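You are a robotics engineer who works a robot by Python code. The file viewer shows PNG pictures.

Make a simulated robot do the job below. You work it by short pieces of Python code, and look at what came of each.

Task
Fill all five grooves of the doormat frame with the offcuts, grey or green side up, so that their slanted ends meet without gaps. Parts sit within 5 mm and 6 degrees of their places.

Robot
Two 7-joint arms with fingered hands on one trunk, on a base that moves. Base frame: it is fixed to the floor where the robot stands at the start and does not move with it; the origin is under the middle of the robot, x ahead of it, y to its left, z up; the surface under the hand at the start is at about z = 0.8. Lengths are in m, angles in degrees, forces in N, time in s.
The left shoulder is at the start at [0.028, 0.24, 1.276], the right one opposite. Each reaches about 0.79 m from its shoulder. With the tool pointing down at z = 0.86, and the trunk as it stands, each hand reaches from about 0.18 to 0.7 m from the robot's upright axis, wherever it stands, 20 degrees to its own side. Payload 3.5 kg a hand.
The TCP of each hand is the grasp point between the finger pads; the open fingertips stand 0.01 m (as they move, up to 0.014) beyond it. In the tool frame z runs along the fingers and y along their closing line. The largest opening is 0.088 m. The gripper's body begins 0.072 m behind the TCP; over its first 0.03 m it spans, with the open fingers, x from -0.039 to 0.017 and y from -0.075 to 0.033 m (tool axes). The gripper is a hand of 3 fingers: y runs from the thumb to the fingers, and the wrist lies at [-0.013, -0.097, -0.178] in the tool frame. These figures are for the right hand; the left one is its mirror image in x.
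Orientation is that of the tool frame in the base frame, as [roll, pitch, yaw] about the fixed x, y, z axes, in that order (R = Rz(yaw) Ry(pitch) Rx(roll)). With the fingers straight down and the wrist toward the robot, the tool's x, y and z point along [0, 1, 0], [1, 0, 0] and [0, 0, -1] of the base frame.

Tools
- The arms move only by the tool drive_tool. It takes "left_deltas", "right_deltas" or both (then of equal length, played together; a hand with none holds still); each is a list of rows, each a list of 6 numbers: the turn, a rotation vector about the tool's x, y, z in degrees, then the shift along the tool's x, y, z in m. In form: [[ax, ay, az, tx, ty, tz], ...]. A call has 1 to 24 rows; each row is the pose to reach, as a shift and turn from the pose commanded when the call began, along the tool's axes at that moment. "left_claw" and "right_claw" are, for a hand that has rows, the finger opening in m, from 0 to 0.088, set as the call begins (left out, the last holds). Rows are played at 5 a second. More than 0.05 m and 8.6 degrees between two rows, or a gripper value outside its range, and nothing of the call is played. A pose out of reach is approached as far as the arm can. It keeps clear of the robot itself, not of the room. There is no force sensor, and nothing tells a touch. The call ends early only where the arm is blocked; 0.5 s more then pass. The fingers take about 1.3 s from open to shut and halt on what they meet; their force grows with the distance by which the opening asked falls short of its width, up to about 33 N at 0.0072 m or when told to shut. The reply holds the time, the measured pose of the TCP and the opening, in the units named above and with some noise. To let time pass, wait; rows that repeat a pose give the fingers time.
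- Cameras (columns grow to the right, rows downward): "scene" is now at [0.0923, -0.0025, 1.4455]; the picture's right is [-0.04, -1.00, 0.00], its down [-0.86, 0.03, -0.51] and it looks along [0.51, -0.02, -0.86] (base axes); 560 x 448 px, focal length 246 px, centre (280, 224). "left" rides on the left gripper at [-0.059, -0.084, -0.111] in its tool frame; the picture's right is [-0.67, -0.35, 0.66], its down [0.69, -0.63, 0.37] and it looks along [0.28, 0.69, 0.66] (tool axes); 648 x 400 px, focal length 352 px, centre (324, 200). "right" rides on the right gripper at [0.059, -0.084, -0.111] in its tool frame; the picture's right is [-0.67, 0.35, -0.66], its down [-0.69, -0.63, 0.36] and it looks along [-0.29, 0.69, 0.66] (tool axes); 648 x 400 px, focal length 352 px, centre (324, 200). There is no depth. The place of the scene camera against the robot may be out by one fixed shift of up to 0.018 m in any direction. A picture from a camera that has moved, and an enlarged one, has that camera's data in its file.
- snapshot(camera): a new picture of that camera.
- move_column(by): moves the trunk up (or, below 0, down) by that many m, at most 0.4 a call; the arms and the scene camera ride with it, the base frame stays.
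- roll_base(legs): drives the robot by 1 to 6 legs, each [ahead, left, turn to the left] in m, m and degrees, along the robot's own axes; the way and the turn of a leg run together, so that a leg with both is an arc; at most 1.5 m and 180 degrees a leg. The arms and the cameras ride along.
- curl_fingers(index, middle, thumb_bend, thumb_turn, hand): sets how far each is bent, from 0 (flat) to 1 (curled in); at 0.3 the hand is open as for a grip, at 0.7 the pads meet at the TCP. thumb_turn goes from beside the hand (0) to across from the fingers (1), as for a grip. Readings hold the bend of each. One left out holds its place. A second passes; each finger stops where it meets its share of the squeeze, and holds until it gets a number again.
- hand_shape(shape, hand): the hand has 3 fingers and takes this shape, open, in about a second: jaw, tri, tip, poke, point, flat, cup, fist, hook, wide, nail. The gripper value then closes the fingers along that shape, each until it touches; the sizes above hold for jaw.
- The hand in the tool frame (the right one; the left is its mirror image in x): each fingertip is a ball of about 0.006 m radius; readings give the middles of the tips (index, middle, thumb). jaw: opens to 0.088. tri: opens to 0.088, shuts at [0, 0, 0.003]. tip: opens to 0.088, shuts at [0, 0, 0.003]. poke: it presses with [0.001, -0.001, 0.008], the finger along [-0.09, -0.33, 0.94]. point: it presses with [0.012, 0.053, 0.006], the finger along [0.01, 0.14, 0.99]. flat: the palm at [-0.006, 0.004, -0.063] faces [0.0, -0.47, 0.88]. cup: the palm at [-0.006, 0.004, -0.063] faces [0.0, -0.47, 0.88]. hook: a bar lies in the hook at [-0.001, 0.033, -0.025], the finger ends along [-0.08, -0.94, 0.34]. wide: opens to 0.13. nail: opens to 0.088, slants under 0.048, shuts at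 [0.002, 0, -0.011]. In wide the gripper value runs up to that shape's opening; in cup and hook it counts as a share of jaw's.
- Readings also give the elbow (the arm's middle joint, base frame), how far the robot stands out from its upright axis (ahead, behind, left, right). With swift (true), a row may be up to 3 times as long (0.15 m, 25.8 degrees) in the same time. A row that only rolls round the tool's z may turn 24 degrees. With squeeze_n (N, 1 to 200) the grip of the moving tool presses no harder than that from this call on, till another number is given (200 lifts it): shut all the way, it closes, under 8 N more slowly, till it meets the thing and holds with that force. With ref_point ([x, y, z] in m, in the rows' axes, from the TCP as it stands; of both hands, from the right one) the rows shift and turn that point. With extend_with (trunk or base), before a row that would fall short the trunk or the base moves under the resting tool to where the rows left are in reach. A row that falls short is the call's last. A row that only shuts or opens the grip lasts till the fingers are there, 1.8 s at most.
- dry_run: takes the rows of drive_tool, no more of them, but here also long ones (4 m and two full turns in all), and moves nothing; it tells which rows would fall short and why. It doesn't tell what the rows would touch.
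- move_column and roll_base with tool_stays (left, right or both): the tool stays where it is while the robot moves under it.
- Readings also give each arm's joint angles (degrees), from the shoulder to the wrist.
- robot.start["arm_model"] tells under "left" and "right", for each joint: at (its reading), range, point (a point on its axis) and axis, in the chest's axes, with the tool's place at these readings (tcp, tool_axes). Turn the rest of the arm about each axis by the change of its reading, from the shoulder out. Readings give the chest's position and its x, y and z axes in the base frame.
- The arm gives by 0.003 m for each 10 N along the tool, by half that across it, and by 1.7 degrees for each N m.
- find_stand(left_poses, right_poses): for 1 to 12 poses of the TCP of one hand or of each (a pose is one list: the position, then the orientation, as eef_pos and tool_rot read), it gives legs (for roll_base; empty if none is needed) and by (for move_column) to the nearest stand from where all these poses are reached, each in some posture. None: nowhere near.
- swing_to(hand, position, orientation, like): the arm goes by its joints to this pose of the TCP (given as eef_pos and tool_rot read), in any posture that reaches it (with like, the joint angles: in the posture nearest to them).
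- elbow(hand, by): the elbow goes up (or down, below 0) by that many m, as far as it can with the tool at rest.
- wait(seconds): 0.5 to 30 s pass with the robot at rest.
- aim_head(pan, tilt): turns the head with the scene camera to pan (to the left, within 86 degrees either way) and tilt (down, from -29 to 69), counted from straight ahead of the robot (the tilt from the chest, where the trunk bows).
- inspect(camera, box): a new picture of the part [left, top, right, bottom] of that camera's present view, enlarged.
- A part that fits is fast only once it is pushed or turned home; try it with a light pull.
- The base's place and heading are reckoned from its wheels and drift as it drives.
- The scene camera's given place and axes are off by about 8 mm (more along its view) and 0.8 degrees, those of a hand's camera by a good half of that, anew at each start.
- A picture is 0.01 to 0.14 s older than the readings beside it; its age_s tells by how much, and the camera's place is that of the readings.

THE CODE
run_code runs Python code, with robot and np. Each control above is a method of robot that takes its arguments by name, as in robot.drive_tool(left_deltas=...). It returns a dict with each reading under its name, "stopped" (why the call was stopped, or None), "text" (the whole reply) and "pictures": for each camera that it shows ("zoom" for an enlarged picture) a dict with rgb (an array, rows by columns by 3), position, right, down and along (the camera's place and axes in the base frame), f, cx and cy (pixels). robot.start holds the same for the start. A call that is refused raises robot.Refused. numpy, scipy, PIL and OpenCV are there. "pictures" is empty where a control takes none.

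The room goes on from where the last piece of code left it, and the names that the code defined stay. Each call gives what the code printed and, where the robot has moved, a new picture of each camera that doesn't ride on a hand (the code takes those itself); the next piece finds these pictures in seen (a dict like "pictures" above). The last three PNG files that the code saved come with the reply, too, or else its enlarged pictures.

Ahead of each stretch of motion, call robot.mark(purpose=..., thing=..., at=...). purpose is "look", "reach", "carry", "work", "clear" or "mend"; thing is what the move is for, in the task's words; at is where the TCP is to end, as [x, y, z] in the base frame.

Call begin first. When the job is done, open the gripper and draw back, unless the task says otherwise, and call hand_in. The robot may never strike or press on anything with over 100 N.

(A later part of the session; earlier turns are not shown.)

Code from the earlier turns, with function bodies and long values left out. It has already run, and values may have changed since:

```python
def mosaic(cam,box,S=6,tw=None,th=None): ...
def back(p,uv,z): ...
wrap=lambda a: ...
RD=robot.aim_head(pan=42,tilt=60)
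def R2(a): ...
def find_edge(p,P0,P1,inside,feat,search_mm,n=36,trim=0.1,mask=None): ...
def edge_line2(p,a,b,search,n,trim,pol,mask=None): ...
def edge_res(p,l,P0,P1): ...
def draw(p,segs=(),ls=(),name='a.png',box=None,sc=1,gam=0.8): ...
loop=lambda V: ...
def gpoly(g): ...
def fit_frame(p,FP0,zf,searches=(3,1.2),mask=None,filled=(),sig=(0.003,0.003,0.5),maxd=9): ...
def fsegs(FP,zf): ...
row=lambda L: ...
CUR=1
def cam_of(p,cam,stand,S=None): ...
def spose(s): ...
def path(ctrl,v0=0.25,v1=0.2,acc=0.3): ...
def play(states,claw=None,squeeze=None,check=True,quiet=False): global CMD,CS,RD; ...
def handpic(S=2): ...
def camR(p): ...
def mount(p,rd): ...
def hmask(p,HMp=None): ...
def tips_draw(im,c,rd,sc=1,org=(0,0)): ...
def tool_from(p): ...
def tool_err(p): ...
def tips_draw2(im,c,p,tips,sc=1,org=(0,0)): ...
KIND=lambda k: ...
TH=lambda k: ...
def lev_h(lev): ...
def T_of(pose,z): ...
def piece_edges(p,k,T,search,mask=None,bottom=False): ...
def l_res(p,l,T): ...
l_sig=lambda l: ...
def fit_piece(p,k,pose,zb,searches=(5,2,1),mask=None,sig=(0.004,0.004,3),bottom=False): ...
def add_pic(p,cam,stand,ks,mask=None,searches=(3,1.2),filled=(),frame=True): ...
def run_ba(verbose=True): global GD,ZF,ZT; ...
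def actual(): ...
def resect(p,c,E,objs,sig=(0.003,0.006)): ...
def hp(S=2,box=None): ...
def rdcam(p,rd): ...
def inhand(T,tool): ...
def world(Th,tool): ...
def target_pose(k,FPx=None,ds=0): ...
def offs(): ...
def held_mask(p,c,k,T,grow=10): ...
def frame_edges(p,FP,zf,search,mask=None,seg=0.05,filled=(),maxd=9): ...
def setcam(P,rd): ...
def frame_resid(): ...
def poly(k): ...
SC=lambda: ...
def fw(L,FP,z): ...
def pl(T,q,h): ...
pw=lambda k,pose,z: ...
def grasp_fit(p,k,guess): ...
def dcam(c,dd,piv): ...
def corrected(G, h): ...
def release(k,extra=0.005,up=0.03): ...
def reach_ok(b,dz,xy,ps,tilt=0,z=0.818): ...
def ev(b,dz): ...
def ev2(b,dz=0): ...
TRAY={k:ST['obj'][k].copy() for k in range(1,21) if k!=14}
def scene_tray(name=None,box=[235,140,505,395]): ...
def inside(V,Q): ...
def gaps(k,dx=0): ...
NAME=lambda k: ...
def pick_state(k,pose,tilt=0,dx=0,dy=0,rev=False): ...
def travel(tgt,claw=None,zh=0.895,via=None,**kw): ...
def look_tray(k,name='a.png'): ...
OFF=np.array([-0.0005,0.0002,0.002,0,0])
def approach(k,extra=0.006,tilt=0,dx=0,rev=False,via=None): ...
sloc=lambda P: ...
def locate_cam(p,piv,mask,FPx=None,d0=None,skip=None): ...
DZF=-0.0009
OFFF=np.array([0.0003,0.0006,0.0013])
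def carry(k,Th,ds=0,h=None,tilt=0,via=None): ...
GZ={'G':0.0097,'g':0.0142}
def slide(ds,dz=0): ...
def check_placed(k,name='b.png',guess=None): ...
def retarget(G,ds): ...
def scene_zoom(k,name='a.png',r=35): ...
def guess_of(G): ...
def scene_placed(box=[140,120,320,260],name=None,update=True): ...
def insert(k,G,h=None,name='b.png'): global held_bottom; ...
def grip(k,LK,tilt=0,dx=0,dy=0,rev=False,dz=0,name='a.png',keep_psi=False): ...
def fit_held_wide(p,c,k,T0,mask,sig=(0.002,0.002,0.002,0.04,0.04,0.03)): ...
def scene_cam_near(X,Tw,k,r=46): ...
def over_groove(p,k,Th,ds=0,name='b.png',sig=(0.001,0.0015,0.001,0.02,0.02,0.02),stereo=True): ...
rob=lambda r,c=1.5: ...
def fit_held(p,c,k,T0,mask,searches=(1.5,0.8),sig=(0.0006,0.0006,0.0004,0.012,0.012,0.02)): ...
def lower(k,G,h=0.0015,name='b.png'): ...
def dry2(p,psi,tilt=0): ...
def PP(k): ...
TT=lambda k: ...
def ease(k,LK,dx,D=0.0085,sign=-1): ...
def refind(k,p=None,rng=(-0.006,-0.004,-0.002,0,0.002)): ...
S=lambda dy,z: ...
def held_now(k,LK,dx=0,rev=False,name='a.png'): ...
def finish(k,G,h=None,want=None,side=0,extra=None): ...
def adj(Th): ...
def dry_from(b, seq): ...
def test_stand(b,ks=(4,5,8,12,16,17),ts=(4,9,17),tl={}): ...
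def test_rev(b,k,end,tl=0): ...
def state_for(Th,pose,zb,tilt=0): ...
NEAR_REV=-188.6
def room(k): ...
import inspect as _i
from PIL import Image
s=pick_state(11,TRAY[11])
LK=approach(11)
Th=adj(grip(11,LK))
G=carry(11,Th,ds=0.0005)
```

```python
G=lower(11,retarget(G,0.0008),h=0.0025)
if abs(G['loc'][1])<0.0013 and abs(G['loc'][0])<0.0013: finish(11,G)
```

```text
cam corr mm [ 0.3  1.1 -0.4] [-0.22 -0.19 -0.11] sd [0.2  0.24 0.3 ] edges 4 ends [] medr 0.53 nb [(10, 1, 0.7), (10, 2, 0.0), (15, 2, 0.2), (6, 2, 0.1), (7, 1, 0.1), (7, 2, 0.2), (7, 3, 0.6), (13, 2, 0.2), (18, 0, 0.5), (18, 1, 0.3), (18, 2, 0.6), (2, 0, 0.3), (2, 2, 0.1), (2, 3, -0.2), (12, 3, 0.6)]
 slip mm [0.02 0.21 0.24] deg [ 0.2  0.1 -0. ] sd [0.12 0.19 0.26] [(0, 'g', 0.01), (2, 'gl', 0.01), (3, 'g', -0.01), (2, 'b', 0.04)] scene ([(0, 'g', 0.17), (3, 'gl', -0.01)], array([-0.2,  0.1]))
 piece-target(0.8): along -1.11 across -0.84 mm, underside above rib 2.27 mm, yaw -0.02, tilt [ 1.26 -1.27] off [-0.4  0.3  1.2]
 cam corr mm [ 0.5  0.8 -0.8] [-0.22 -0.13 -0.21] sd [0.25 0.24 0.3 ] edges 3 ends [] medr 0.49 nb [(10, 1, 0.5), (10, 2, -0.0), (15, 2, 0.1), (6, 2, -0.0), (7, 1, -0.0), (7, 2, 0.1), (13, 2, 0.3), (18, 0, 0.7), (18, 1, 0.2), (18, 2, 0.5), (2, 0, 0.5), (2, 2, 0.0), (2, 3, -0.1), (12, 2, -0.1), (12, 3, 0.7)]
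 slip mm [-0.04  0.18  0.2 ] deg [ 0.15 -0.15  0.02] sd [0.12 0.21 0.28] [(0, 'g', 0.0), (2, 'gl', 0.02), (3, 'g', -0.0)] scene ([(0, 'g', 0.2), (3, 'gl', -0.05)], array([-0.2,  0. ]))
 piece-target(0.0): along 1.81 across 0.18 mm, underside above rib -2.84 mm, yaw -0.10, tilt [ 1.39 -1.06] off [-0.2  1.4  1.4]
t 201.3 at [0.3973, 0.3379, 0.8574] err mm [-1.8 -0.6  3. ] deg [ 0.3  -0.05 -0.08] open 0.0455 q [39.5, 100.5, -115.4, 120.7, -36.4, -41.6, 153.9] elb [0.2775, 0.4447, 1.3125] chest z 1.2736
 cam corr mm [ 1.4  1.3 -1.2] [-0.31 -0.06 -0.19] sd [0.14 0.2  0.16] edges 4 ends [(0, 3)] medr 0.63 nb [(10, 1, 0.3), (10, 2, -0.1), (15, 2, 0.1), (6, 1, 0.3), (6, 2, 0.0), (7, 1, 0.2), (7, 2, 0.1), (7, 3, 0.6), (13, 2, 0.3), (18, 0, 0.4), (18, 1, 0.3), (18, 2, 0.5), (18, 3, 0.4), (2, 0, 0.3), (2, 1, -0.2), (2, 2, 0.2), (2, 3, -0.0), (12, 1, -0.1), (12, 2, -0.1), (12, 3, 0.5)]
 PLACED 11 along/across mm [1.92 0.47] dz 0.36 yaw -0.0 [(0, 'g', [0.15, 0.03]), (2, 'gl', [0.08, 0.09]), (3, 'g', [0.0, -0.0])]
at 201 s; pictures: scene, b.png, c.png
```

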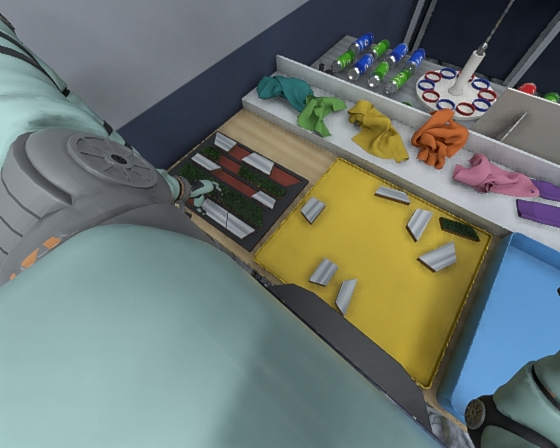

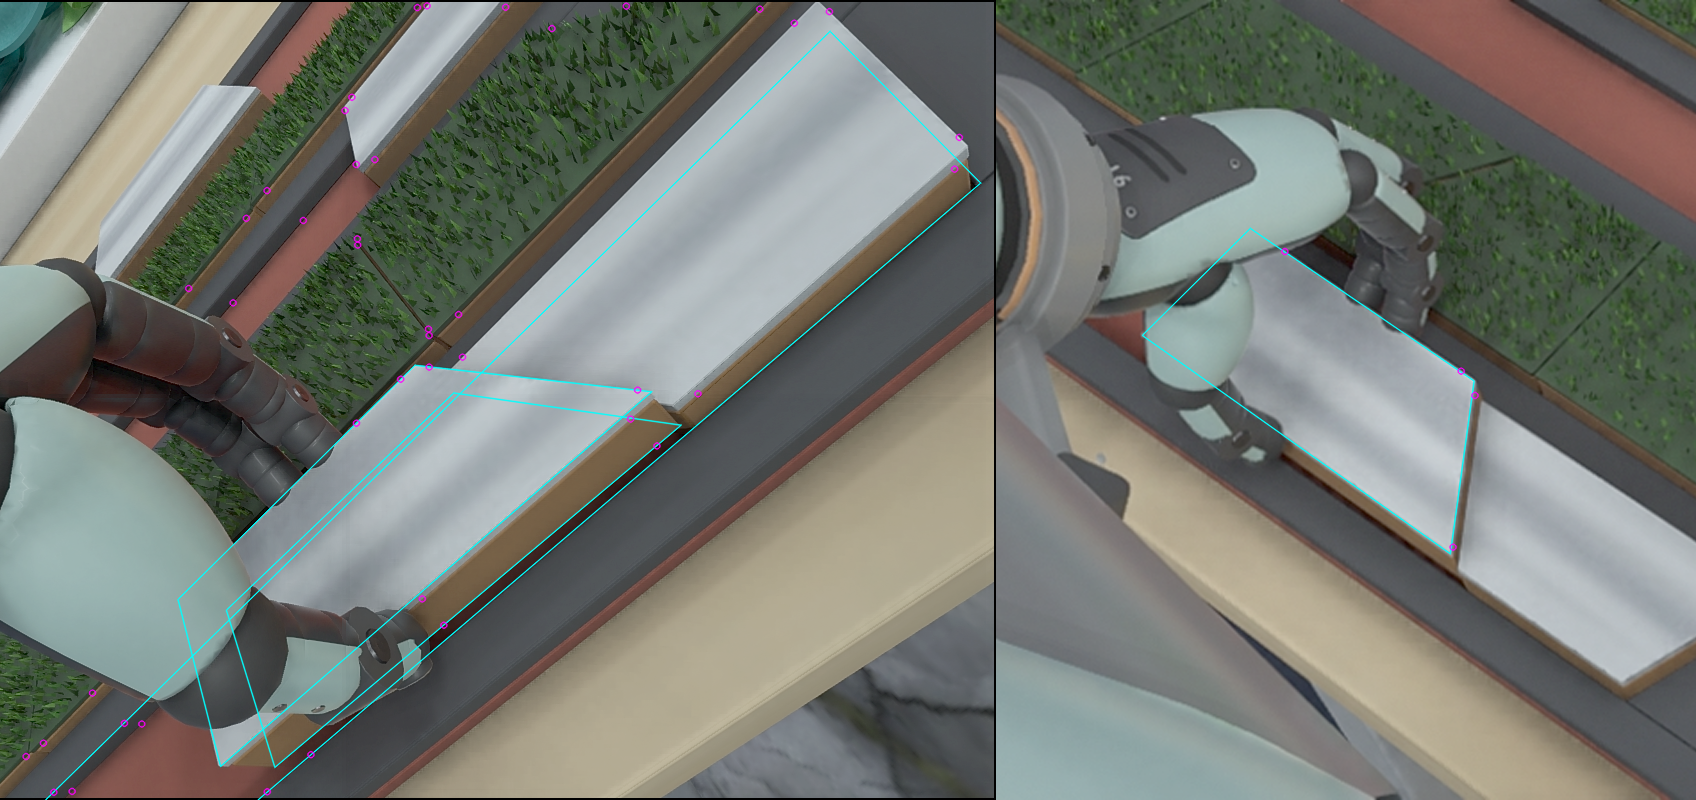

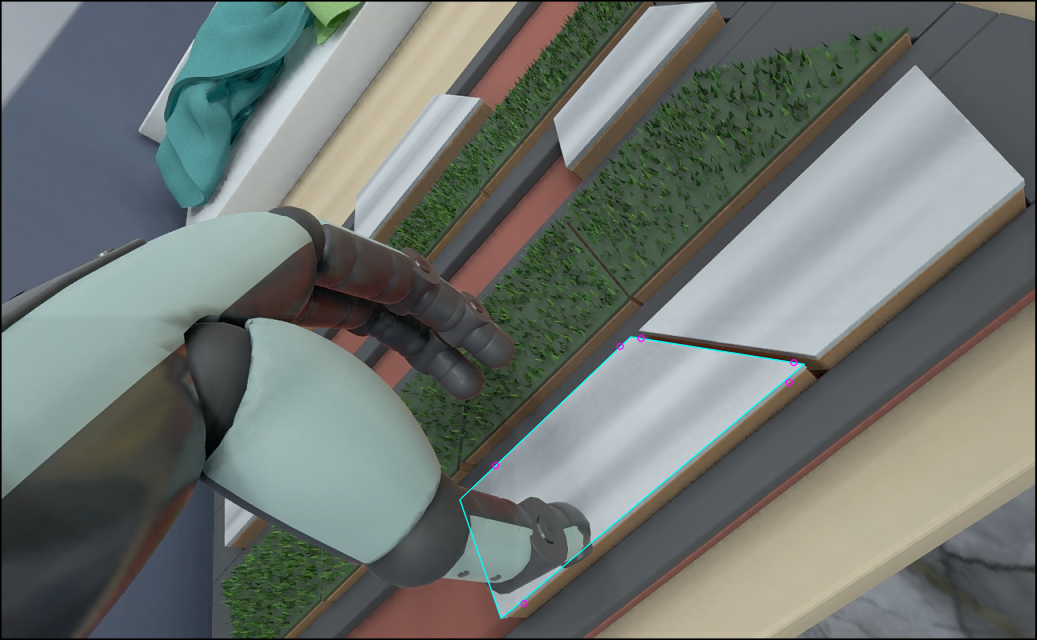

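```python
s=pick_state(3,TRAY[3],rev=True); print(s,dry2(s[:3],s[3]),NEAR_REV)
print(test_rev(RD['robot x, y, heading'],3,-188.6))
LK=approach(3,rev=True)
```

```text
[ 0.69474273 -0.11062688  0.82178972  5.56559616  0.        ] every row is in reach -188.6
(np.float64(5.565596155746846), 'ok')
t 205.5 at [0.6941, -0.1109, 0.851] err mm [-1.1 -0.1  3.2] deg [ 0.01 -0.1  -0.27] open 0.0368 q [72.4, 18.7, -98.4, 53.2, 62.1, -61.6, 112.5] elb [0.4597, 0.0984, 1.1825] chest z 1.276
 cam corr [ 0.8 -1.3 -1.5] [-0.    0.06  0.07] off [-0.3 -1.4  1.8 -0.2  0. ] piece moved [-0.  -0.3 -0.1] [(0, 'gl'), (0, 'b'), (1, 'g'), (2, 'g')] 2
at 206 s; pictures: scene, a.png
```

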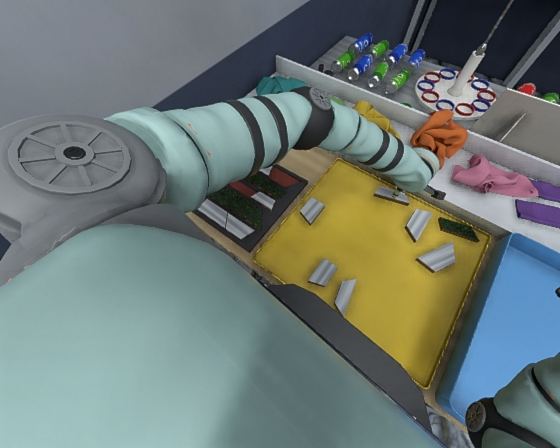

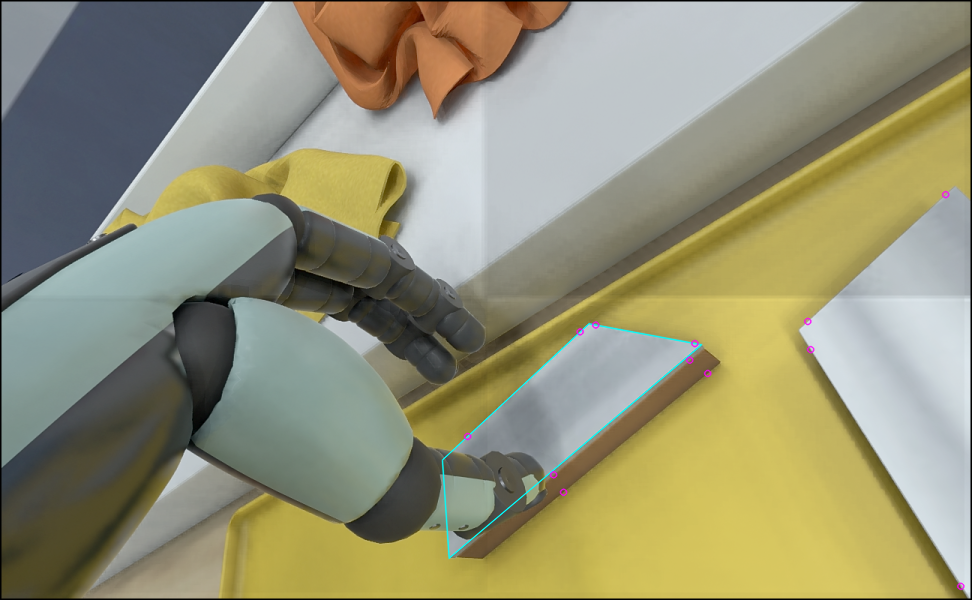

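```python
p=hp(); c=cam_of(p,1,CUR); sc=p['rgb'].shape[1]/972
for nm,pts,z in (('bin foot',[(505,338),(965,45)],0.80),('rim',[(470,375),(965,75)],0.818),('bin top .84',[(470,270),(855,3)],0.84),('bin top .86',[(470,270),(855,3)],0.86)):
    print(nm,[np.round(back(c,np.array(u)*sc,z),3) for u in pts])
cs=cam_of(robot.snapshot(camera='scene')['pictures']['scene'],0,CUR)
print(RD['text'])
```

```text
bin foot [array([ 0.752, -0.099,  0.8  ]), array([ 0.725, -0.271,  0.8  ])]
rim [array([ 0.733, -0.088,  0.818]), array([ 0.706, -0.255,  0.818])]
bin top .84 [array([ 0.754, -0.117,  0.84 ]), array([ 0.728, -0.248,  0.84 ])]
bin top .86 [array([ 0.731, -0.127,  0.86 ]), array([ 0.71 , -0.237,  0.86 ])]
time_s: 205.5
left_eef_pos: [0.6941, -0.1109, 0.851]
left_tool_rot: [179.9, 0.0, 95.3]
left_opening: 0.0368
left_shape: jaw
left_bend: [0.53, 0.54, 0.53, 1.0]
left_fingertips: [[-0.0059, 0.0251, 0.0024], [0.0098, 0.0241, 0.0033], [0.0, -0.0246, 0.0028]]
left_joint angles: [72.4, 18.7, -98.4, 53.2, 62.1, -61.6, 112.5]
left_elbow: [0.4597, 0.0984, 1.1825]
right_eef_pos: [0.4643, -0.3472, 1.077]
right_tool_rot: [-179.9, 0.0, 76.8]
right_opening: 0.0878
right_shape: jaw
right_bend: [0.3, 0.3, 0.3, 0.97]
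right_fingertips: [[0.0057, 0.0484, 0.0015], [-0.0092, 0.0502, 0.0034], [-0.0003, -0.0502, 0.0012]]
right_joint angles: [27.0, 0.5, 0.0, 129.5, 66.7, -159.4, 75.8]
right_elbow: [0.2107, -0.329, 1.0148]
left joints allow a turn about the tool's z of: [40.0, -30.0]
trunk travel left (down, up): [-0.35, 0.105]
robot x, y, heading: [0.0908, -0.0663, -13.3]
stands out: [0.647, 0.255, 0.322, 0.301]
chest position: [0.075, -0.0616, 1.276]
chest axes: [[0.9727, -0.2296, -0.0328], [0.2297, 0.9733, 0.0002], [0.0319, -0.0077, 0.9995]]
head pan, tilt: [42.0, 60.1]
at 206 s; pictures: 1682_zoom.png, 1683_zoom.png, 1684_zoom.png
```

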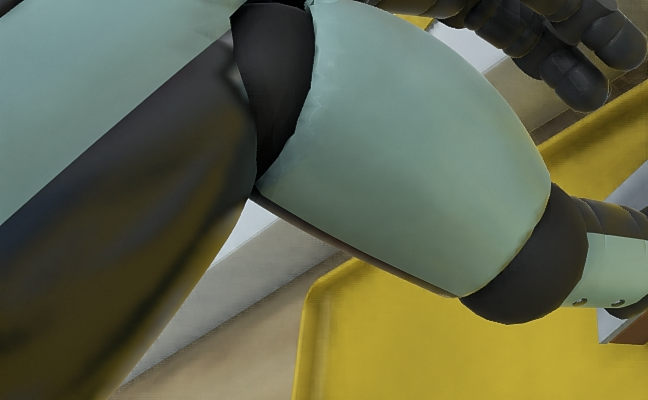

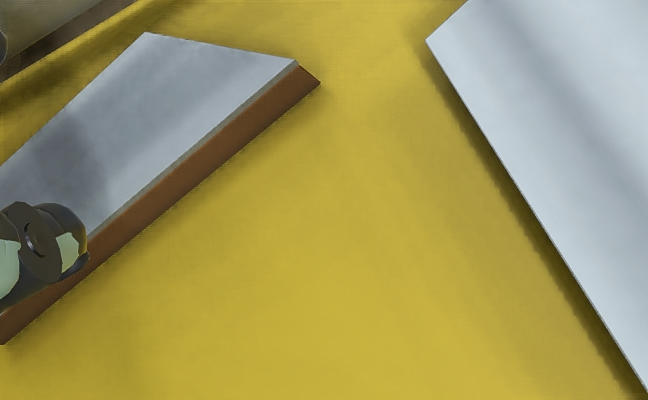

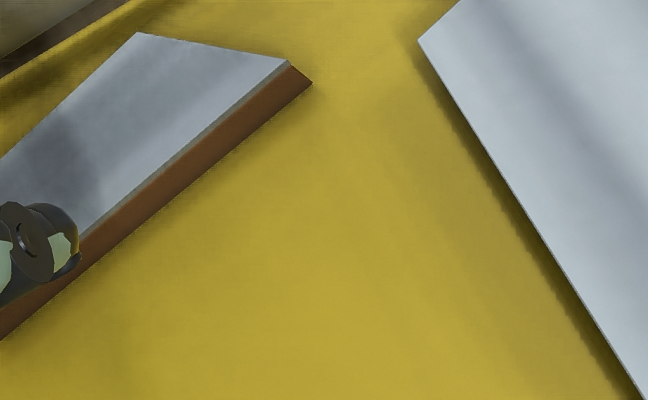

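```python
M=mosaic('scene',[370,165,450,225]); cs=cam_of(M,0,CUR)
print(M['rgb'].shape)
Image.fromarray(M['rgb']).save('a.png')
Image.fromarray(p['rgb']).save('b.png')
def edge_yellow(img,cols,r0,r1):
    f=img.astype(float); yl=(f[...,0]+f[...,1])/2-f[...,2]; yl=yl/(f.sum(-1)/3+1)
    out=[]
    for x in cols:
        a,b=r0(x),r1(x); v=yl[a:b,x]; i=np.argmax(v>0.75); out.append((x,a+i))
    return np.array(out,float)
hpts=edge_yellow(p['rgb'],range(680,1280,60),lambda x:int(max(0,500-(x-627)*0.606-40)),lambda x:int(500-(x-627)*0.606+60)); print(hpts.T)
for z in (0.81,0.815,0.82,0.825): 
    P=back(c,hpts,z); print(z,np.polyval(np.polyfit(P[:,1],P[:,0],1),[-0.11,-0.2,-0.3]))
```

```text
(360, 480, 3)
[[ 680.  740.  800.  860.  920.  980. 1040. 1100. 1160. 1220.]
 [ 440.  422.  388.  352.  316.  280.  243.  207.  171.  135.]]
0.81 [0.74048011 0.72246786 0.70245425]
0.815 [0.73681261 0.71880036 0.69878675]
0.82 [0.73314511 0.71513286 0.69511925]
0.825 [0.72947761 0.71146537 0.69145176]
at 206 s; pictures: a.png, b.png
```

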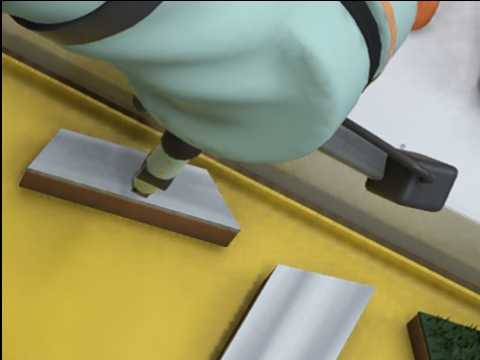

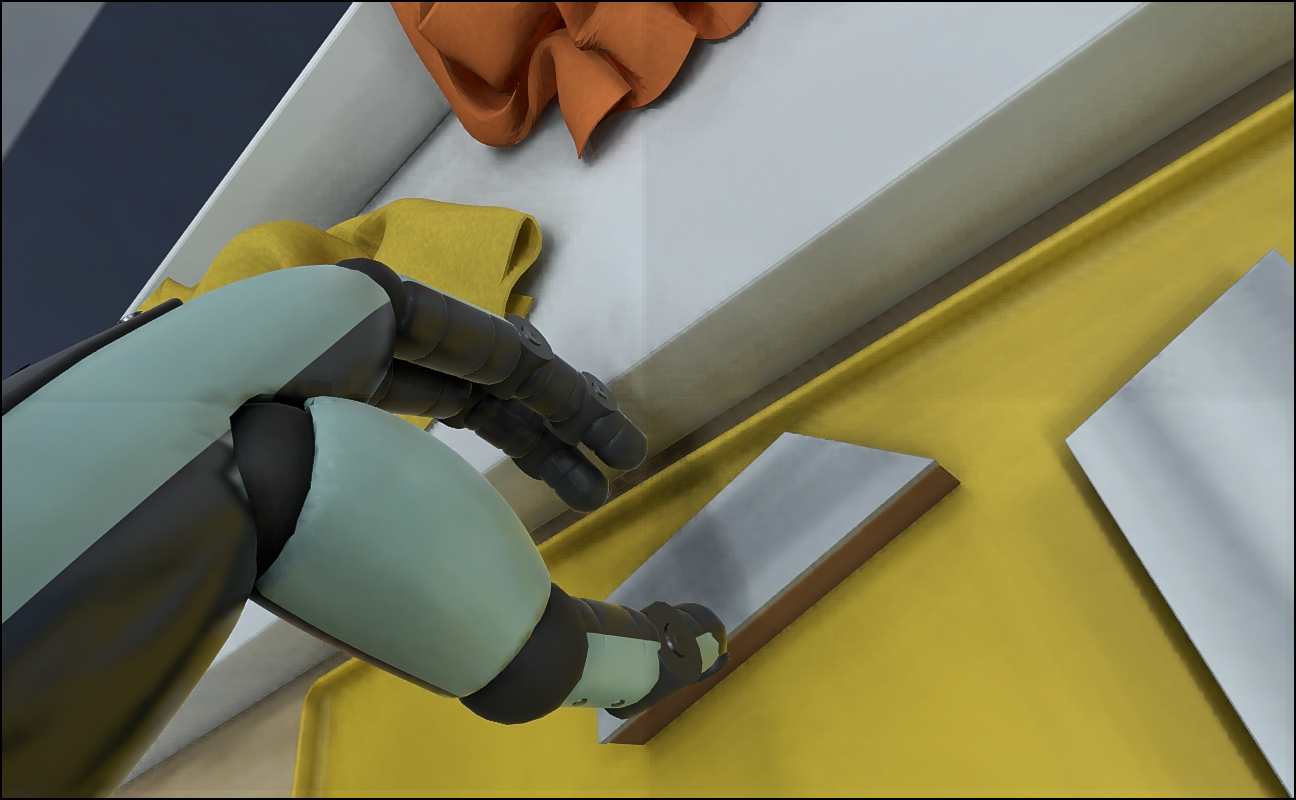

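```python
spts=np.array([[10,55],[60,80],[110,106],[260,182],[330,218],[400,254],[470,290]],float)
spts=np.array([edge_yellow(M['rgb'],[int(x)],lambda _:int(y-12),lambda _:int(y+12))[0] for x,y in spts]); print(spts.T)
for z in (0.81,0.815,0.82,0.825): 
    P=back(c,hpts[1:],z); Q=back(cs,spts,z); print(z,np.polyval(np.polyfit(P[:,1],P[:,0],1),[-0.11,-0.2,-0.3]).round(4),np.polyval(np.polyfit(Q[:,1],Q[:,0],1),[-0.11,-0.2,-0.3]).round(4))
# tray's far-left corner
print(back(c,np.array([308.,690]),0.815),back(c,np.array([296.,790]),0.815),back(c,np.array([308.,690]),0.82))
```

```text
[[ 10.  60. 110. 260. 330. 400. 470.]
 [ 59.  80. 102. 187. 223. 259. 294.]]
0.81 [0.7381 0.7222 0.7046] [0.7391 0.7223 0.7036]
0.815 [0.7344 0.7186 0.7009] [0.7345 0.7176 0.699 ]
0.82 [0.7308 0.7149 0.6973] [0.7298 0.713  0.6943]
0.825 [0.7271 0.7113 0.6936] [0.7252 0.7084 0.6897]
[0.76714658 0.09428408 0.815     ] [0.73035987 0.10077424 0.815     ] [0.76196677 0.08493838 0.82      ]
at 206 s; pictures: none, as the robot has not moved
```

```python
Th=adj(grip(3,LK,rev=True))
r=room(3)
G=carry(3,Th,ds=0.0003)
```

```text
t 207.8 at [0.6941, -0.1093, 0.8226] err mm [-1.2  0.2  2.6] deg [-0.    0.   -0.28] open 0.0267 q [69.2, 14.6, -98.6, 45.2, 60.0, -57.0, 109.5] elb [0.4489, 0.0862, 1.1631] chest z 1.276
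 in hand mm [-0.1  0.2 13.9] yaw -178.15 [(0, 'gl', -0.0), (1, 'g', -0.01), (2, 'g', -0.1)]
 room right/left mm [0.8 nan]
t 215.2 at [0.5113, 0.3044, 0.8441] err mm [-2.6 -0.4  3.5] deg [ 0.02  0.1  -0.08] open 0.0254 q [72.2, 62.3, -125.7, 72.1, -77.8, 82.1, -16.6] elb [0.4372, 0.3154, 1.2587] chest z 1.275
 cam corr mm [ 0.6  0.9 -2.7] [ 0.34  0.14 -0.19] sd [0.13 0.17 0.22] edges 10 ends [(0, 3)] medr 0.44 nb [(10, 3, -0.5), (15, 0, -0.0), (15, 1, 0.2), (15, 3, 0.2), (1, 3, -0.2), (13, 0, -0.7), (13, 1, -0.2), (18, 0, -0.0), (18, 2, -0.1), (11, 0, 1.1), (11, 1, -0.1), (11, 2, -0.3)]
 slip mm [0.2  0.19 0.56] deg [ 0.14 -0.44  0.52] sd [0.1  0.13 0.12] [(0, 'gl', 0.01), (1, 'g', 0.01), (2, 'g', -0.01), (0, 'b', -0.2)] scene ([(0, 'g', 0.13), (3, 'gl', 0.09)], array([-0.5, -0. ]))
 piece-target(0.3): along -0.17 across 2.48 mm, underside above rib 13.02 mm, yaw 0.24, tilt [0.76 0.43] off [-2.   0.6  0.8]
at 215 s; pictures: scene, a.png, b.png
```

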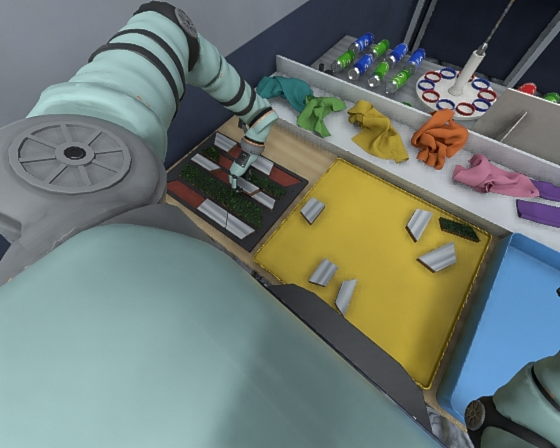

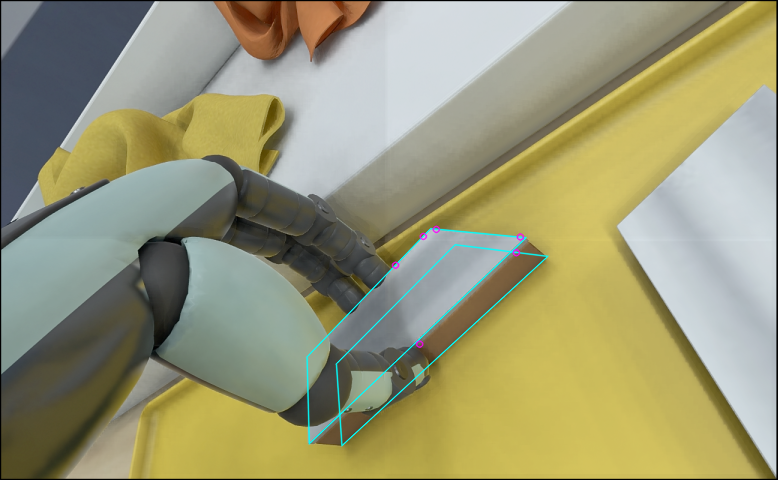

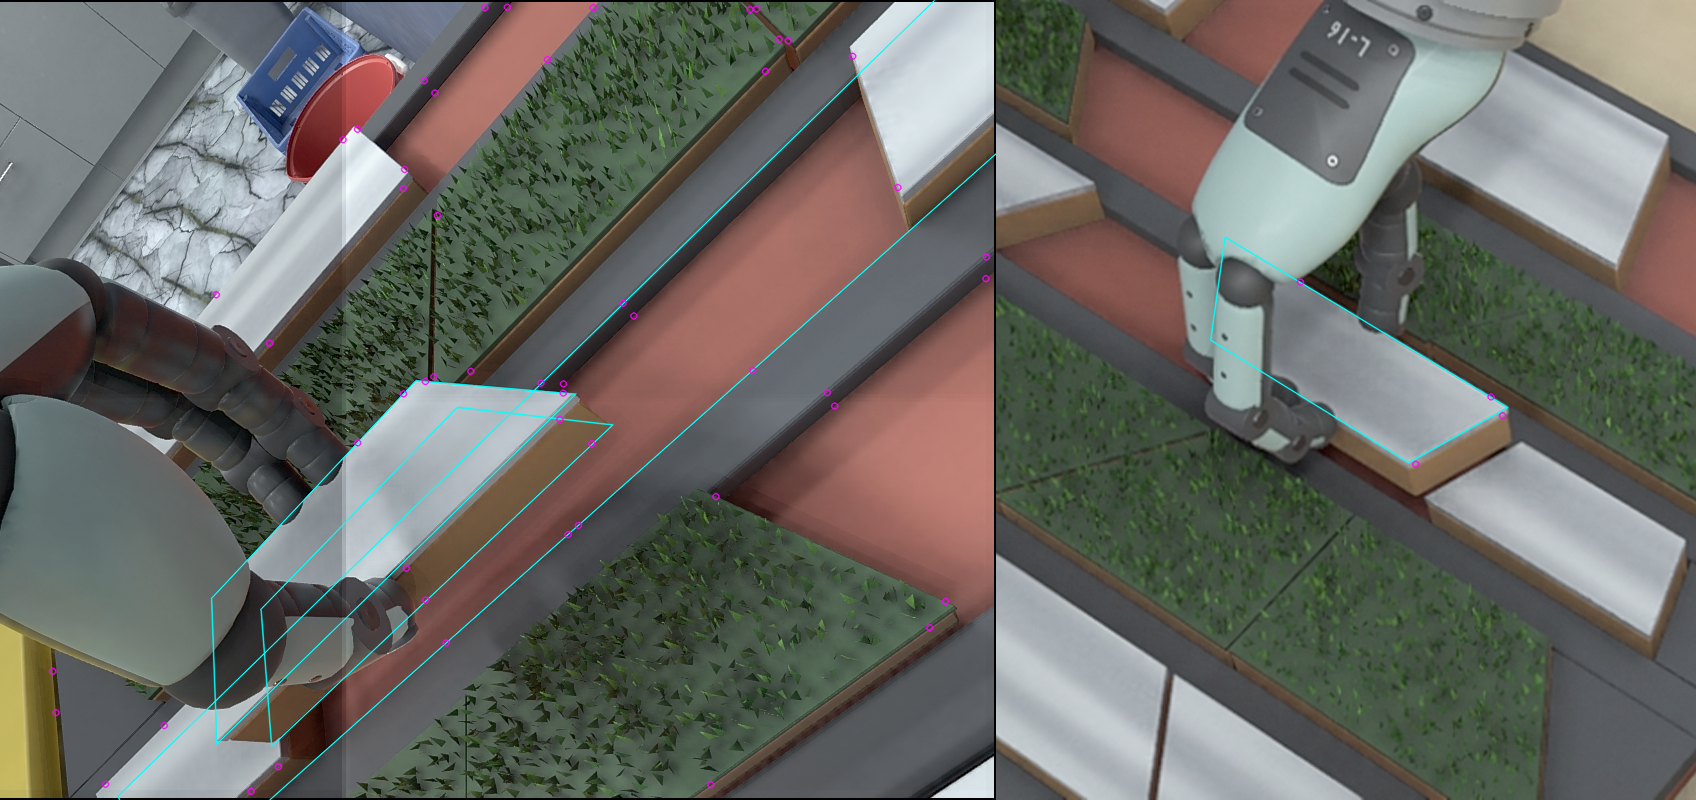

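```python
G=lower(3,retarget(G,0.0008),h=0.0025)
if abs(G['loc'][1])<0.0013 and abs(G['loc'][0])<0.0013: finish(3,retarget(G,0.0003),want=-0.0003,side=-1)
```

```text
cam corr mm [ 0.2  1.3 -1.9] [ 0.2   0.1  -0.06] sd [0.18 0.18 0.23] edges 8 ends [(0, 3), (0, 3)] medr 0.45 nb [(15, 0, -0.0), (15, 3, 0.2), (1, 3, -0.4), (13, 0, -0.5), (13, 1, 0.1), (18, 0, 0.0), (18, 2, 0.1), (19, 2, 0.2), (11, 0, 1.0), (11, 1, -0.0)]
 slip mm [ 0.01  0.38 -0.42] deg [ 0.2  -0.26 -0.15] sd [0.11 0.14 0.13] [(0, 'gl', 0.02), (1, 'g', 0.02), (2, 'g', 0.0), (0, 'b', -0.1)] scene ([(0, 'g', 0.19), (3, 'gl', 0.3)], array([-0.4,  0. ]))
 piece-target(0.8): along 0.12 across -0.74 mm, underside above rib 2.35 mm, yaw 0.22, tilt [0.89 0.57] off [-0.9  0.5  1. ]
 cam corr mm [ 0.7  0.7 -1.9] [ 0.09  0.08 -0.11] sd [0.17 0.17 0.2 ] edges 9 ends [(0, 3), (0, 3)] medr 0.8 nb [(15, 0, 0.1), (15, 3, 0.2), (1, 3, -0.3), (13, 0, -0.5), (13, 1, 0.1), (18, 0, 0.0), (18, 2, 0.1), (19, 2, 0.2), (12, 0, 0.4), (11, 0, 1.0), (11, 1, -0.1), (11, 2, 0.1)]
 slip mm [ 0.03 -0.19  0.21] deg [-0.19  0.06 -0.  ] sd [0.1  0.13 0.12] [(0, 'gl', 0.01), (1, 'g', 0.01), (2, 'g', 0.01)] scene ([(0, 'g', 0.04), (3, 'gl', 0.08)], array([-0.4,  0. ]))
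 piece-target(0.0): along 1.12 across -0.24 mm, underside above rib -3.03 mm, yaw -0.24, tilt [0.63 0.55] off [-0.6  1.3  1.1]
t 219.5 at [0.5121, 0.3015, 0.857] err mm [-3.2 -1.2  2.5] deg [ 0.04  0.2  -0.02] open 0.033 q [74.3, 63.8, -126.0, 74.4, -78.9, 83.1, -16.3] elb [0.4377, 0.3164, 1.269] chest z 1.2749
 cam corr mm [ 1.7  2.6 -2. ] [ 0.11  0.25 -0.09] sd [0.18 0.17 0.33] edges 7 ends [] medr 0.81 nb [(10, 0, 0.1), (10, 3, -0.5), (15, 0, 0.1), (15, 1, 0.1), (15, 3, 0.0), (6, 1, -0.4), (7, 0, 0.4), (7, 1, -0.5), (1, 2, -0.1), (1, 3, -0.4), (13, 0, -0.5), (13, 1, 0.2), (13, 3, -0.2), (18, 0, -0.1), (18, 2, 0.0), (12, 0, -0.4), (12, 3, 0.8), (11, 0, 0.8), (11, 1, -0.1)]
 PLACED 3 along/across mm [-0.51  0.08] dz 0.12 yaw 0.14 [(0, 'gl', [0.01, 0.02]), (1, 'g', [-0.03, 0.04]), (2, 'g', [0.06, -0.02])]
at 219 s; pictures: scene, b.png, c.png
```

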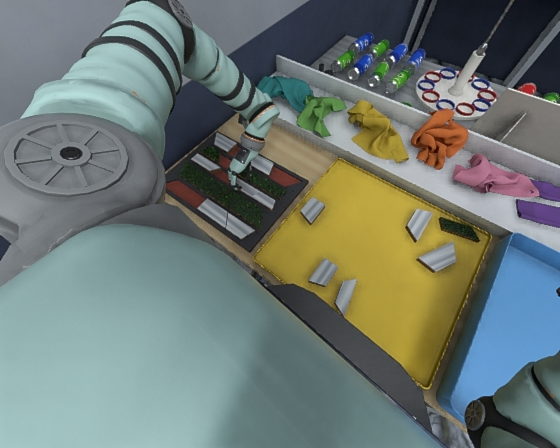

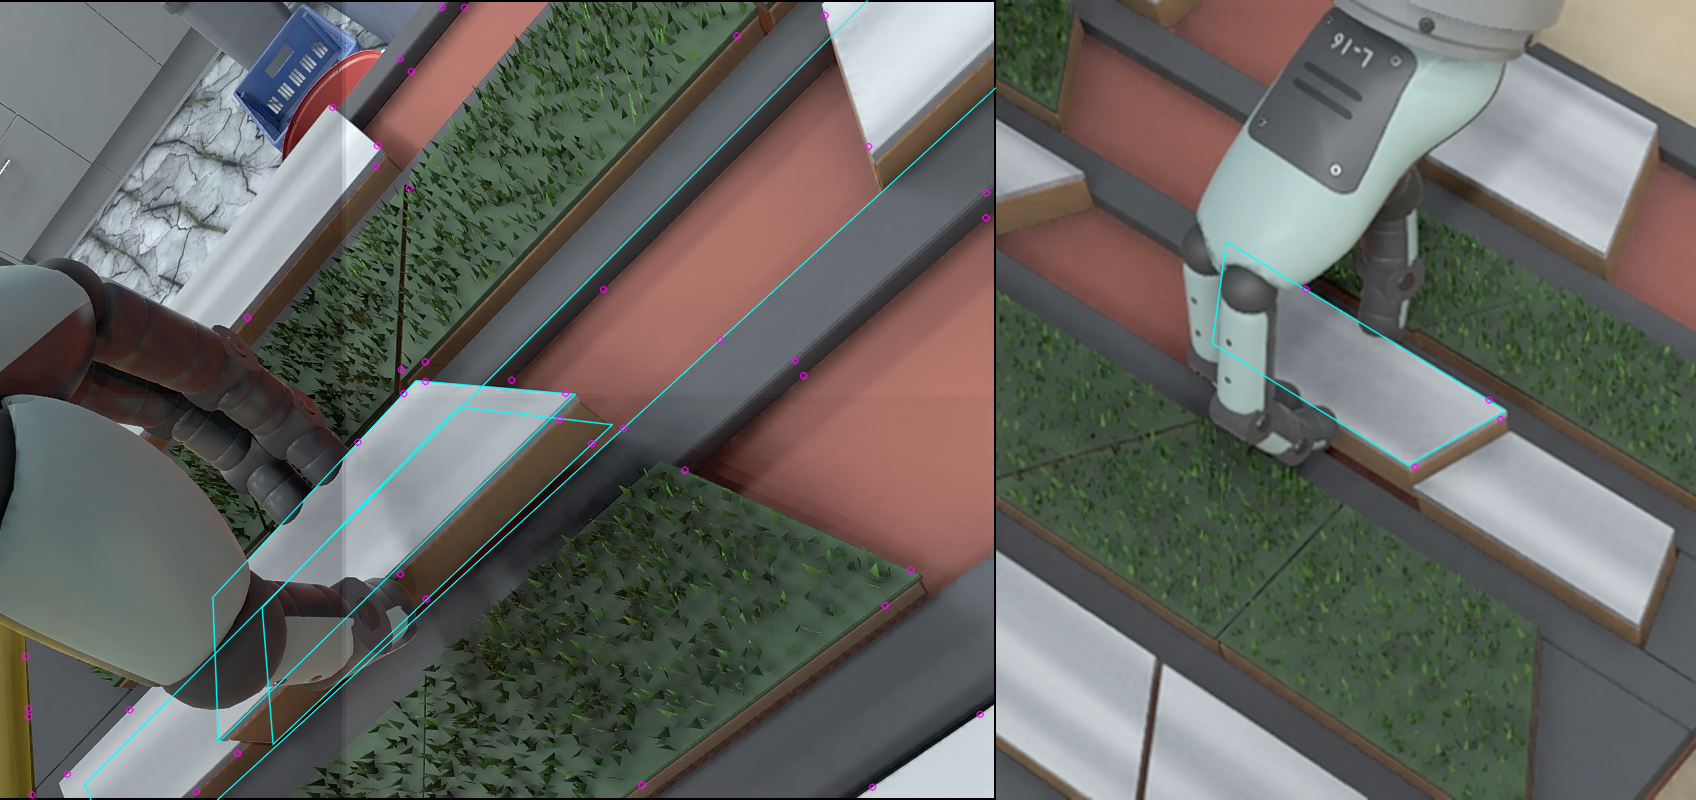

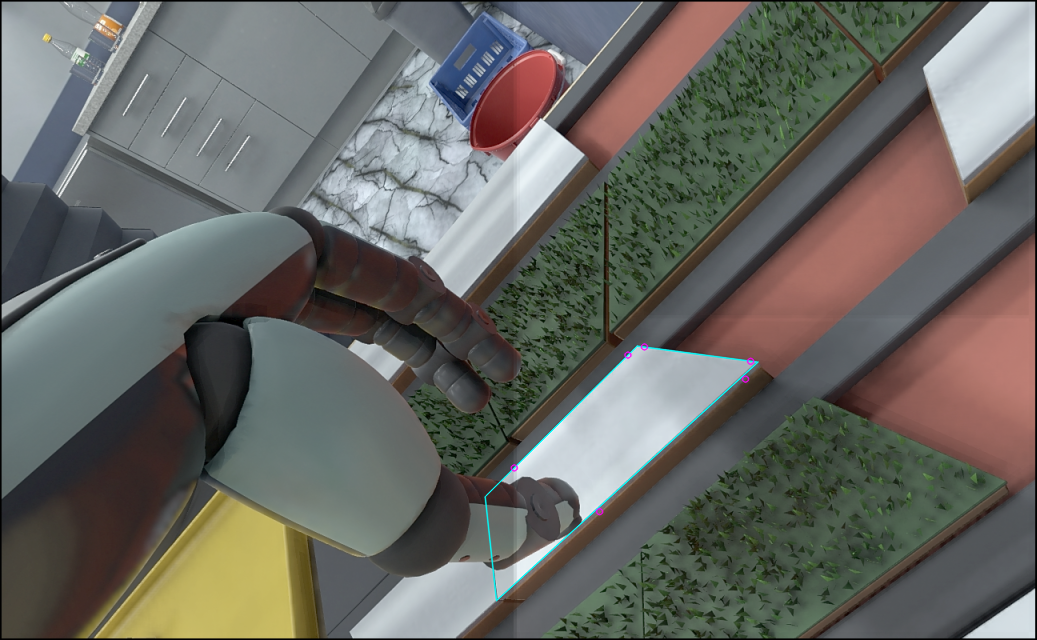

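```python
b0=RD['robot x, y, heading']
for tl in (0,-8,-15,8): print(tl,test_rev(b0,16,-188.6,tl))
print(target_pose(16),target_pose(4),target_pose(5),target_pose(9),target_pose(17),target_pose(8))
for k in (9,17): print(k,test_rev(b0,k,-188.6))
print(GZ,OFF,OFFF,DZF)
```

```text
0 (np.float64(-99.7602639713242), 'ok')
-8 (np.float64(-99.7602639713242), 'ok')
-15 (np.float64(-99.7602639713242), 'ok')
8 (np.float64(-99.7602639713242), 'ok')
[ 0.41081321  0.4223786  81.33335232] [ 0.42290836  0.50172964 81.33335232] [ 0.57886311  0.40691278 81.33335232] [ 0.63530154  0.39831011 81.33335232] [ 0.52762153  0.38934999 81.33335232] [ 0.60808746  0.21977026 81.33335232]
9 (np.float64(80.22719277832158), '3/4 joint 3, 5 at its end (1 i 0.002')
17 (np.float64(-88.39129433525426), 'ok')
{'G': 0.0096, 'g': 0.0142} [-0.0005  0.0002  0.002   0.      0.    ] [0.0003 0.0006 0.0013] -0.0009
at 219 s; pictures: scene
```

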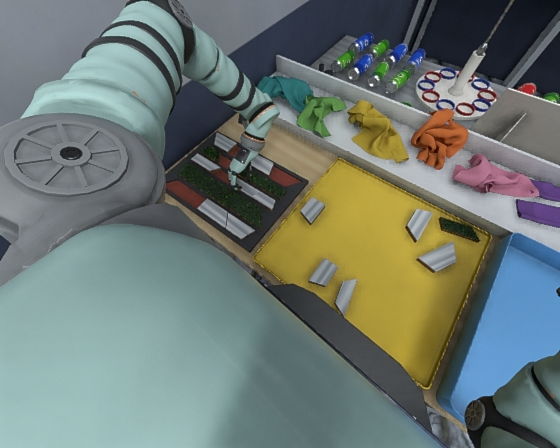

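```python
s=pick_state(16,TRAY[16],rev=True); print(dry2(s[:3],s[3]))
LK=approach(16,rev=True)
```

```text
every row is in reach
t 223.3 at [0.3751, -0.0225, 0.8475] err mm [-0.7  1.1 -0.3] deg [-0.28  0.15 -0.04] open 0.047 q [87.8, 38.5, -140.5, 117.9, -37.9, -23.4, 122.1] elb [0.4859, 0.1801, 1.281] chest z 1.2752
 cam corr [-1.4 -1.7  0.9] [-0.01  0.05 -0.15] off [-2.1 -0.7  0.6 -0.2  0. ] piece moved [-1.3 -0.6 -0.1] [(0, 'gl'), (0, 'b'), (1, 'g'), (2, 'g')] 3
at 223 s; pictures: scene, a.png
```

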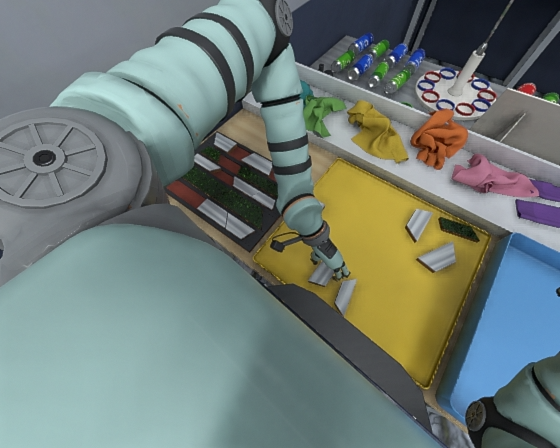

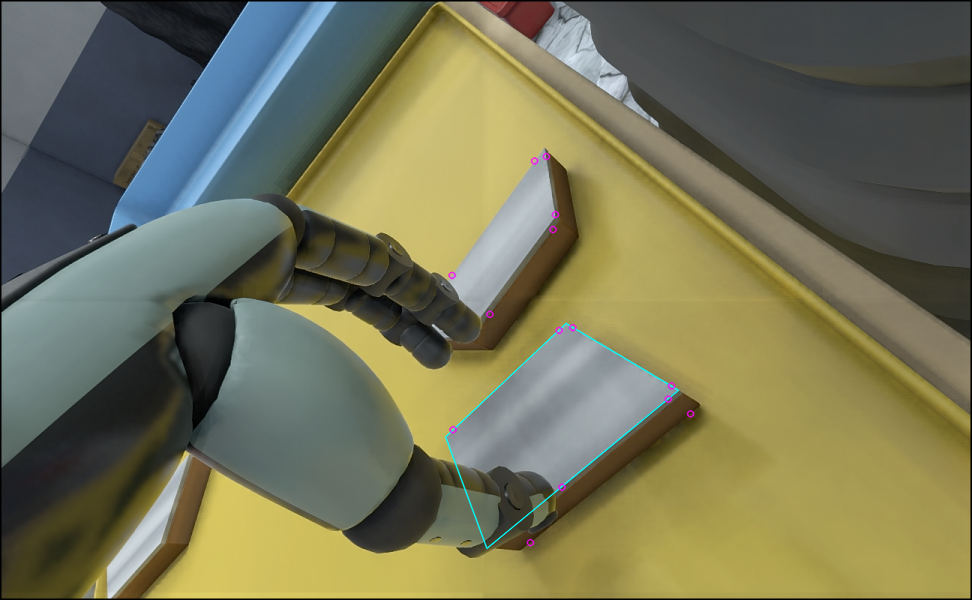

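```python
Th=adj(grip(16,LK,rev=True))
r=room(16)
G=carry(16,Th,ds=0.0035)
```

```text
t 225.5 at [0.3754, -0.0231, 0.8238] err mm [-0.7  0.6  2.6] deg [-0.28  0.15 -0.13] open 0.038 q [82.2, 38.4, -137.9, 113.4, -38.0, -21.5, 118.3] elb [0.4811, 0.1909, 1.2527] chest z 1.2748
 in hand mm [ 1.3  1.8 15.6] yaw -179.68 [(0, 'gl', -0.0), (1, 'g', -0.0), (2, 'g', -0.66)]
 room right/left mm [-0.21   nan]
t 229.3 at [0.4095, 0.4274, 0.8451] err mm [-1.6  0.9  2.7] deg [ 0.1  -0.02  0.19] open 0.0362 q [61.9, 82.5, -122.9, 83.3, -85.4, 73.5, -19.5] elb [0.365, 0.3963, 1.2775] chest z 1.2733
 cam corr mm [ 0.7  1.  -1.3] [-0.08  0.14  0.07] sd [0.18 0.18 0.32] edges 10 ends [(0, 1)] medr 0.54 nb [(10, 3, 0.1), (15, 1, -0.5), (11, 0, 0.1), (11, 2, 0.3)]
 slip mm [ 1.12  0.48 -0.1 ] deg [ 0.7  -1.76 -0.04] sd [0.13 0.18 0.19] [(0, 'gl', 0.0), (1, 'g', 0.02), (0, 'b', -0.12)] scene ([(0, 'g', 0.27), (1, 'g', 0.11), (3, 'gl', 0.37)], array([-0.5, -0.4]))
 piece-target(3.5): along 2.27 across 1.81 mm, underside above rib 12.96 mm, yaw 0.21, tilt [1.66 0.53] off [-0.9  1.9  1.4]
at 229 s; pictures: scene, a.png, b.png
```

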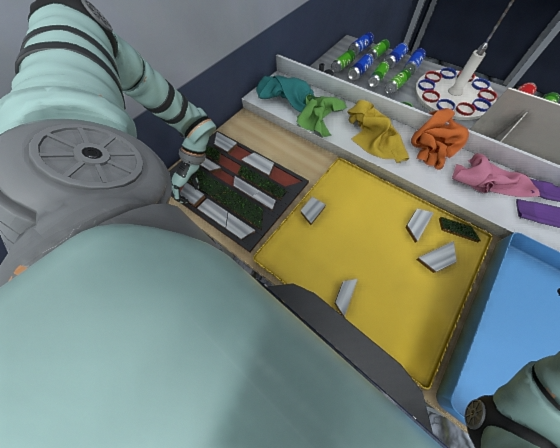

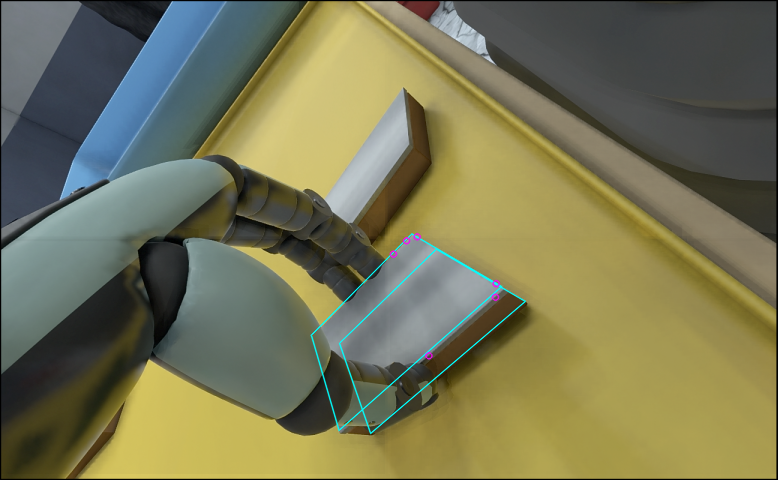

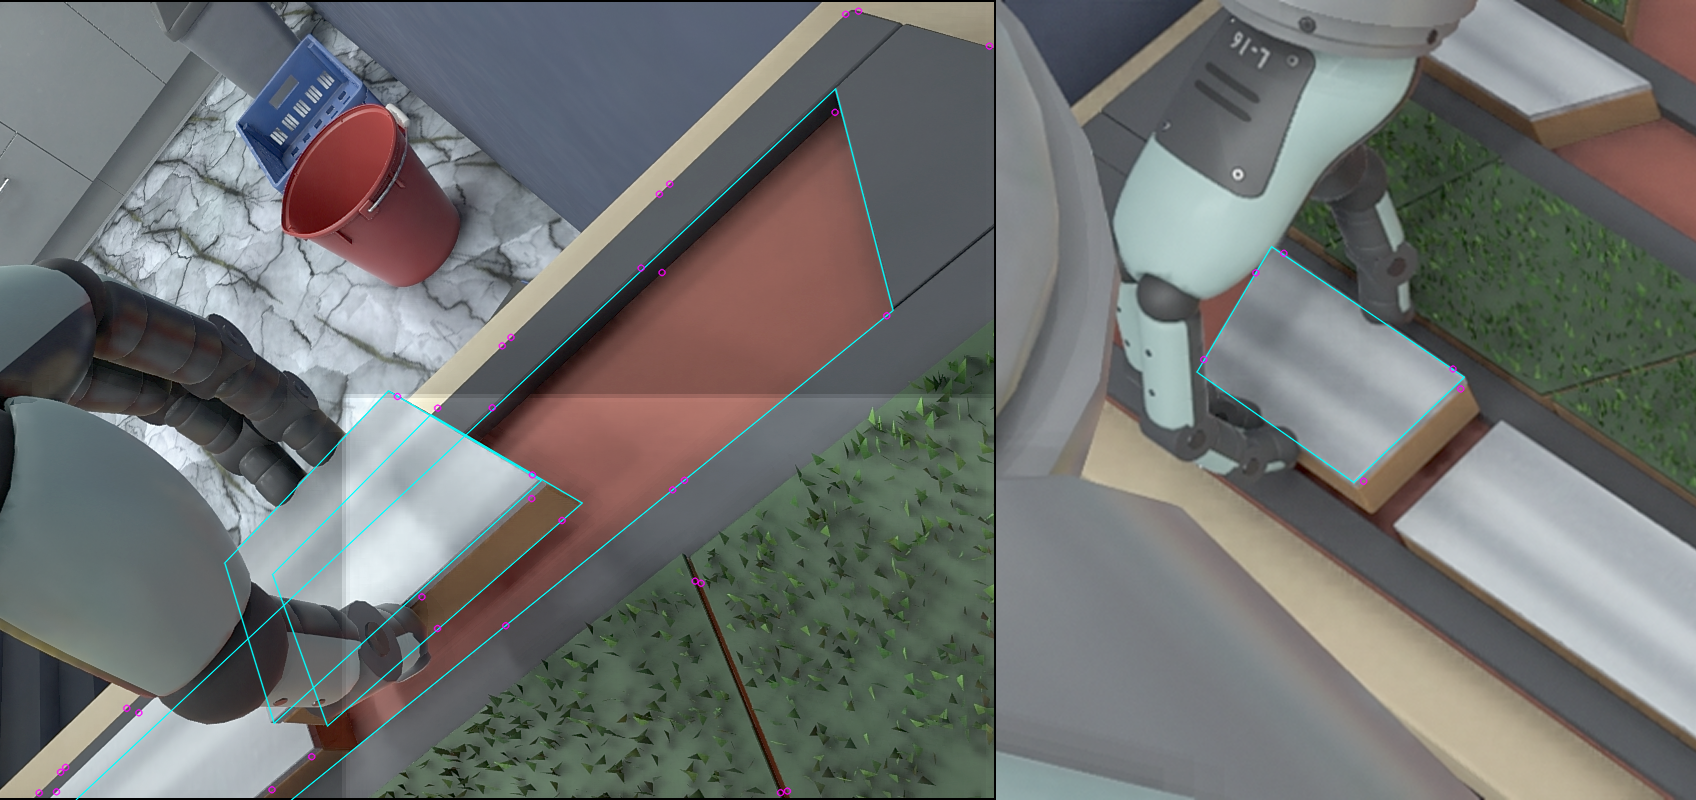

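```python
G=lower(16,retarget(G,0.003),h=0.0025)
if abs(G['loc'][1])<0.0013 and abs(G['loc'][0])<0.002: finish(16,retarget(G,0.002),want=-0.0008,side=-1)
```

```text
cam corr mm [-0.1  1.3 -0.7] [-0.01  0.02 -0.04] sd [0.19 0.26 0.26] edges 9 ends [] medr 0.44 nb [(10, 3, -0.2), (15, 1, -0.2), (11, 0, 0.0), (11, 2, 0.3)]
 slip mm [-0.08  0.25  0.01] deg [ 0.31  0.24 -0.1 ] sd [0.25 0.49 0.92] [(0, 'gl', 0.0), (1, 'g', -0.0), (0, 'b', -0.02)] scene None
 piece-target(3.0): along -0.51 across -0.06 mm, underside above rib 2.82 mm, yaw -0.50, tilt [1.5  0.93] off [-0.6  1.4  1.7]
 cam corr mm [-0.3  1.1 -1. ] [-0.04  0.   -0.13] sd [0.2  0.27 0.27] edges 11 ends [] medr 0.69 nb [(10, 3, -0.2), (15, 1, -0.2), (11, 0, 0.1), (11, 2, 0.3)]
 slip mm [-0.3   0.07  0.08] deg [-0.16  2.01  0.87] sd [0.26 0.67 0.93] [(0, 'gl', -0.0), (1, 'g', -0.0)] scene None
 piece-target(0.0): along 2.26 across 0.20 mm, underside above rib -2.67 mm, yaw 0.91, tilt [-0.63  0.74] off [-0.6  2.   2.2]
t 234.5 at [0.4105, 0.4194, 0.8578] err mm [-1.3 -0.1  2. ] deg [0.11 0.08 0.  ] open 0.0456 q [64.3, 84.5, -122.9, 86.7, -87.5, 75.4, -18.0] elb [0.3582, 0.4, 1.2878] chest z 1.2733
 cam corr mm [0.5 1.  0.1] [-0.05  0.13 -0.1 ] sd [0.21 0.2  0.4 ] edges 12 ends [(0, 1)] medr 0.69 nb [(10, 3, 0.1), (15, 1, -0.2), (11, 0, -0.1), (11, 2, -0.2)]
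 PLACED 16 along/across mm [-1.45 -0.17] dz 0.32 yaw 0.39 [(0, 'gl', [0.08, 0.08]), (1, 'g', [0.04, -0.05]), (2, 'g', [0.12, 0.04])]
at 235 s; pictures: scene, b.png, c.png
```

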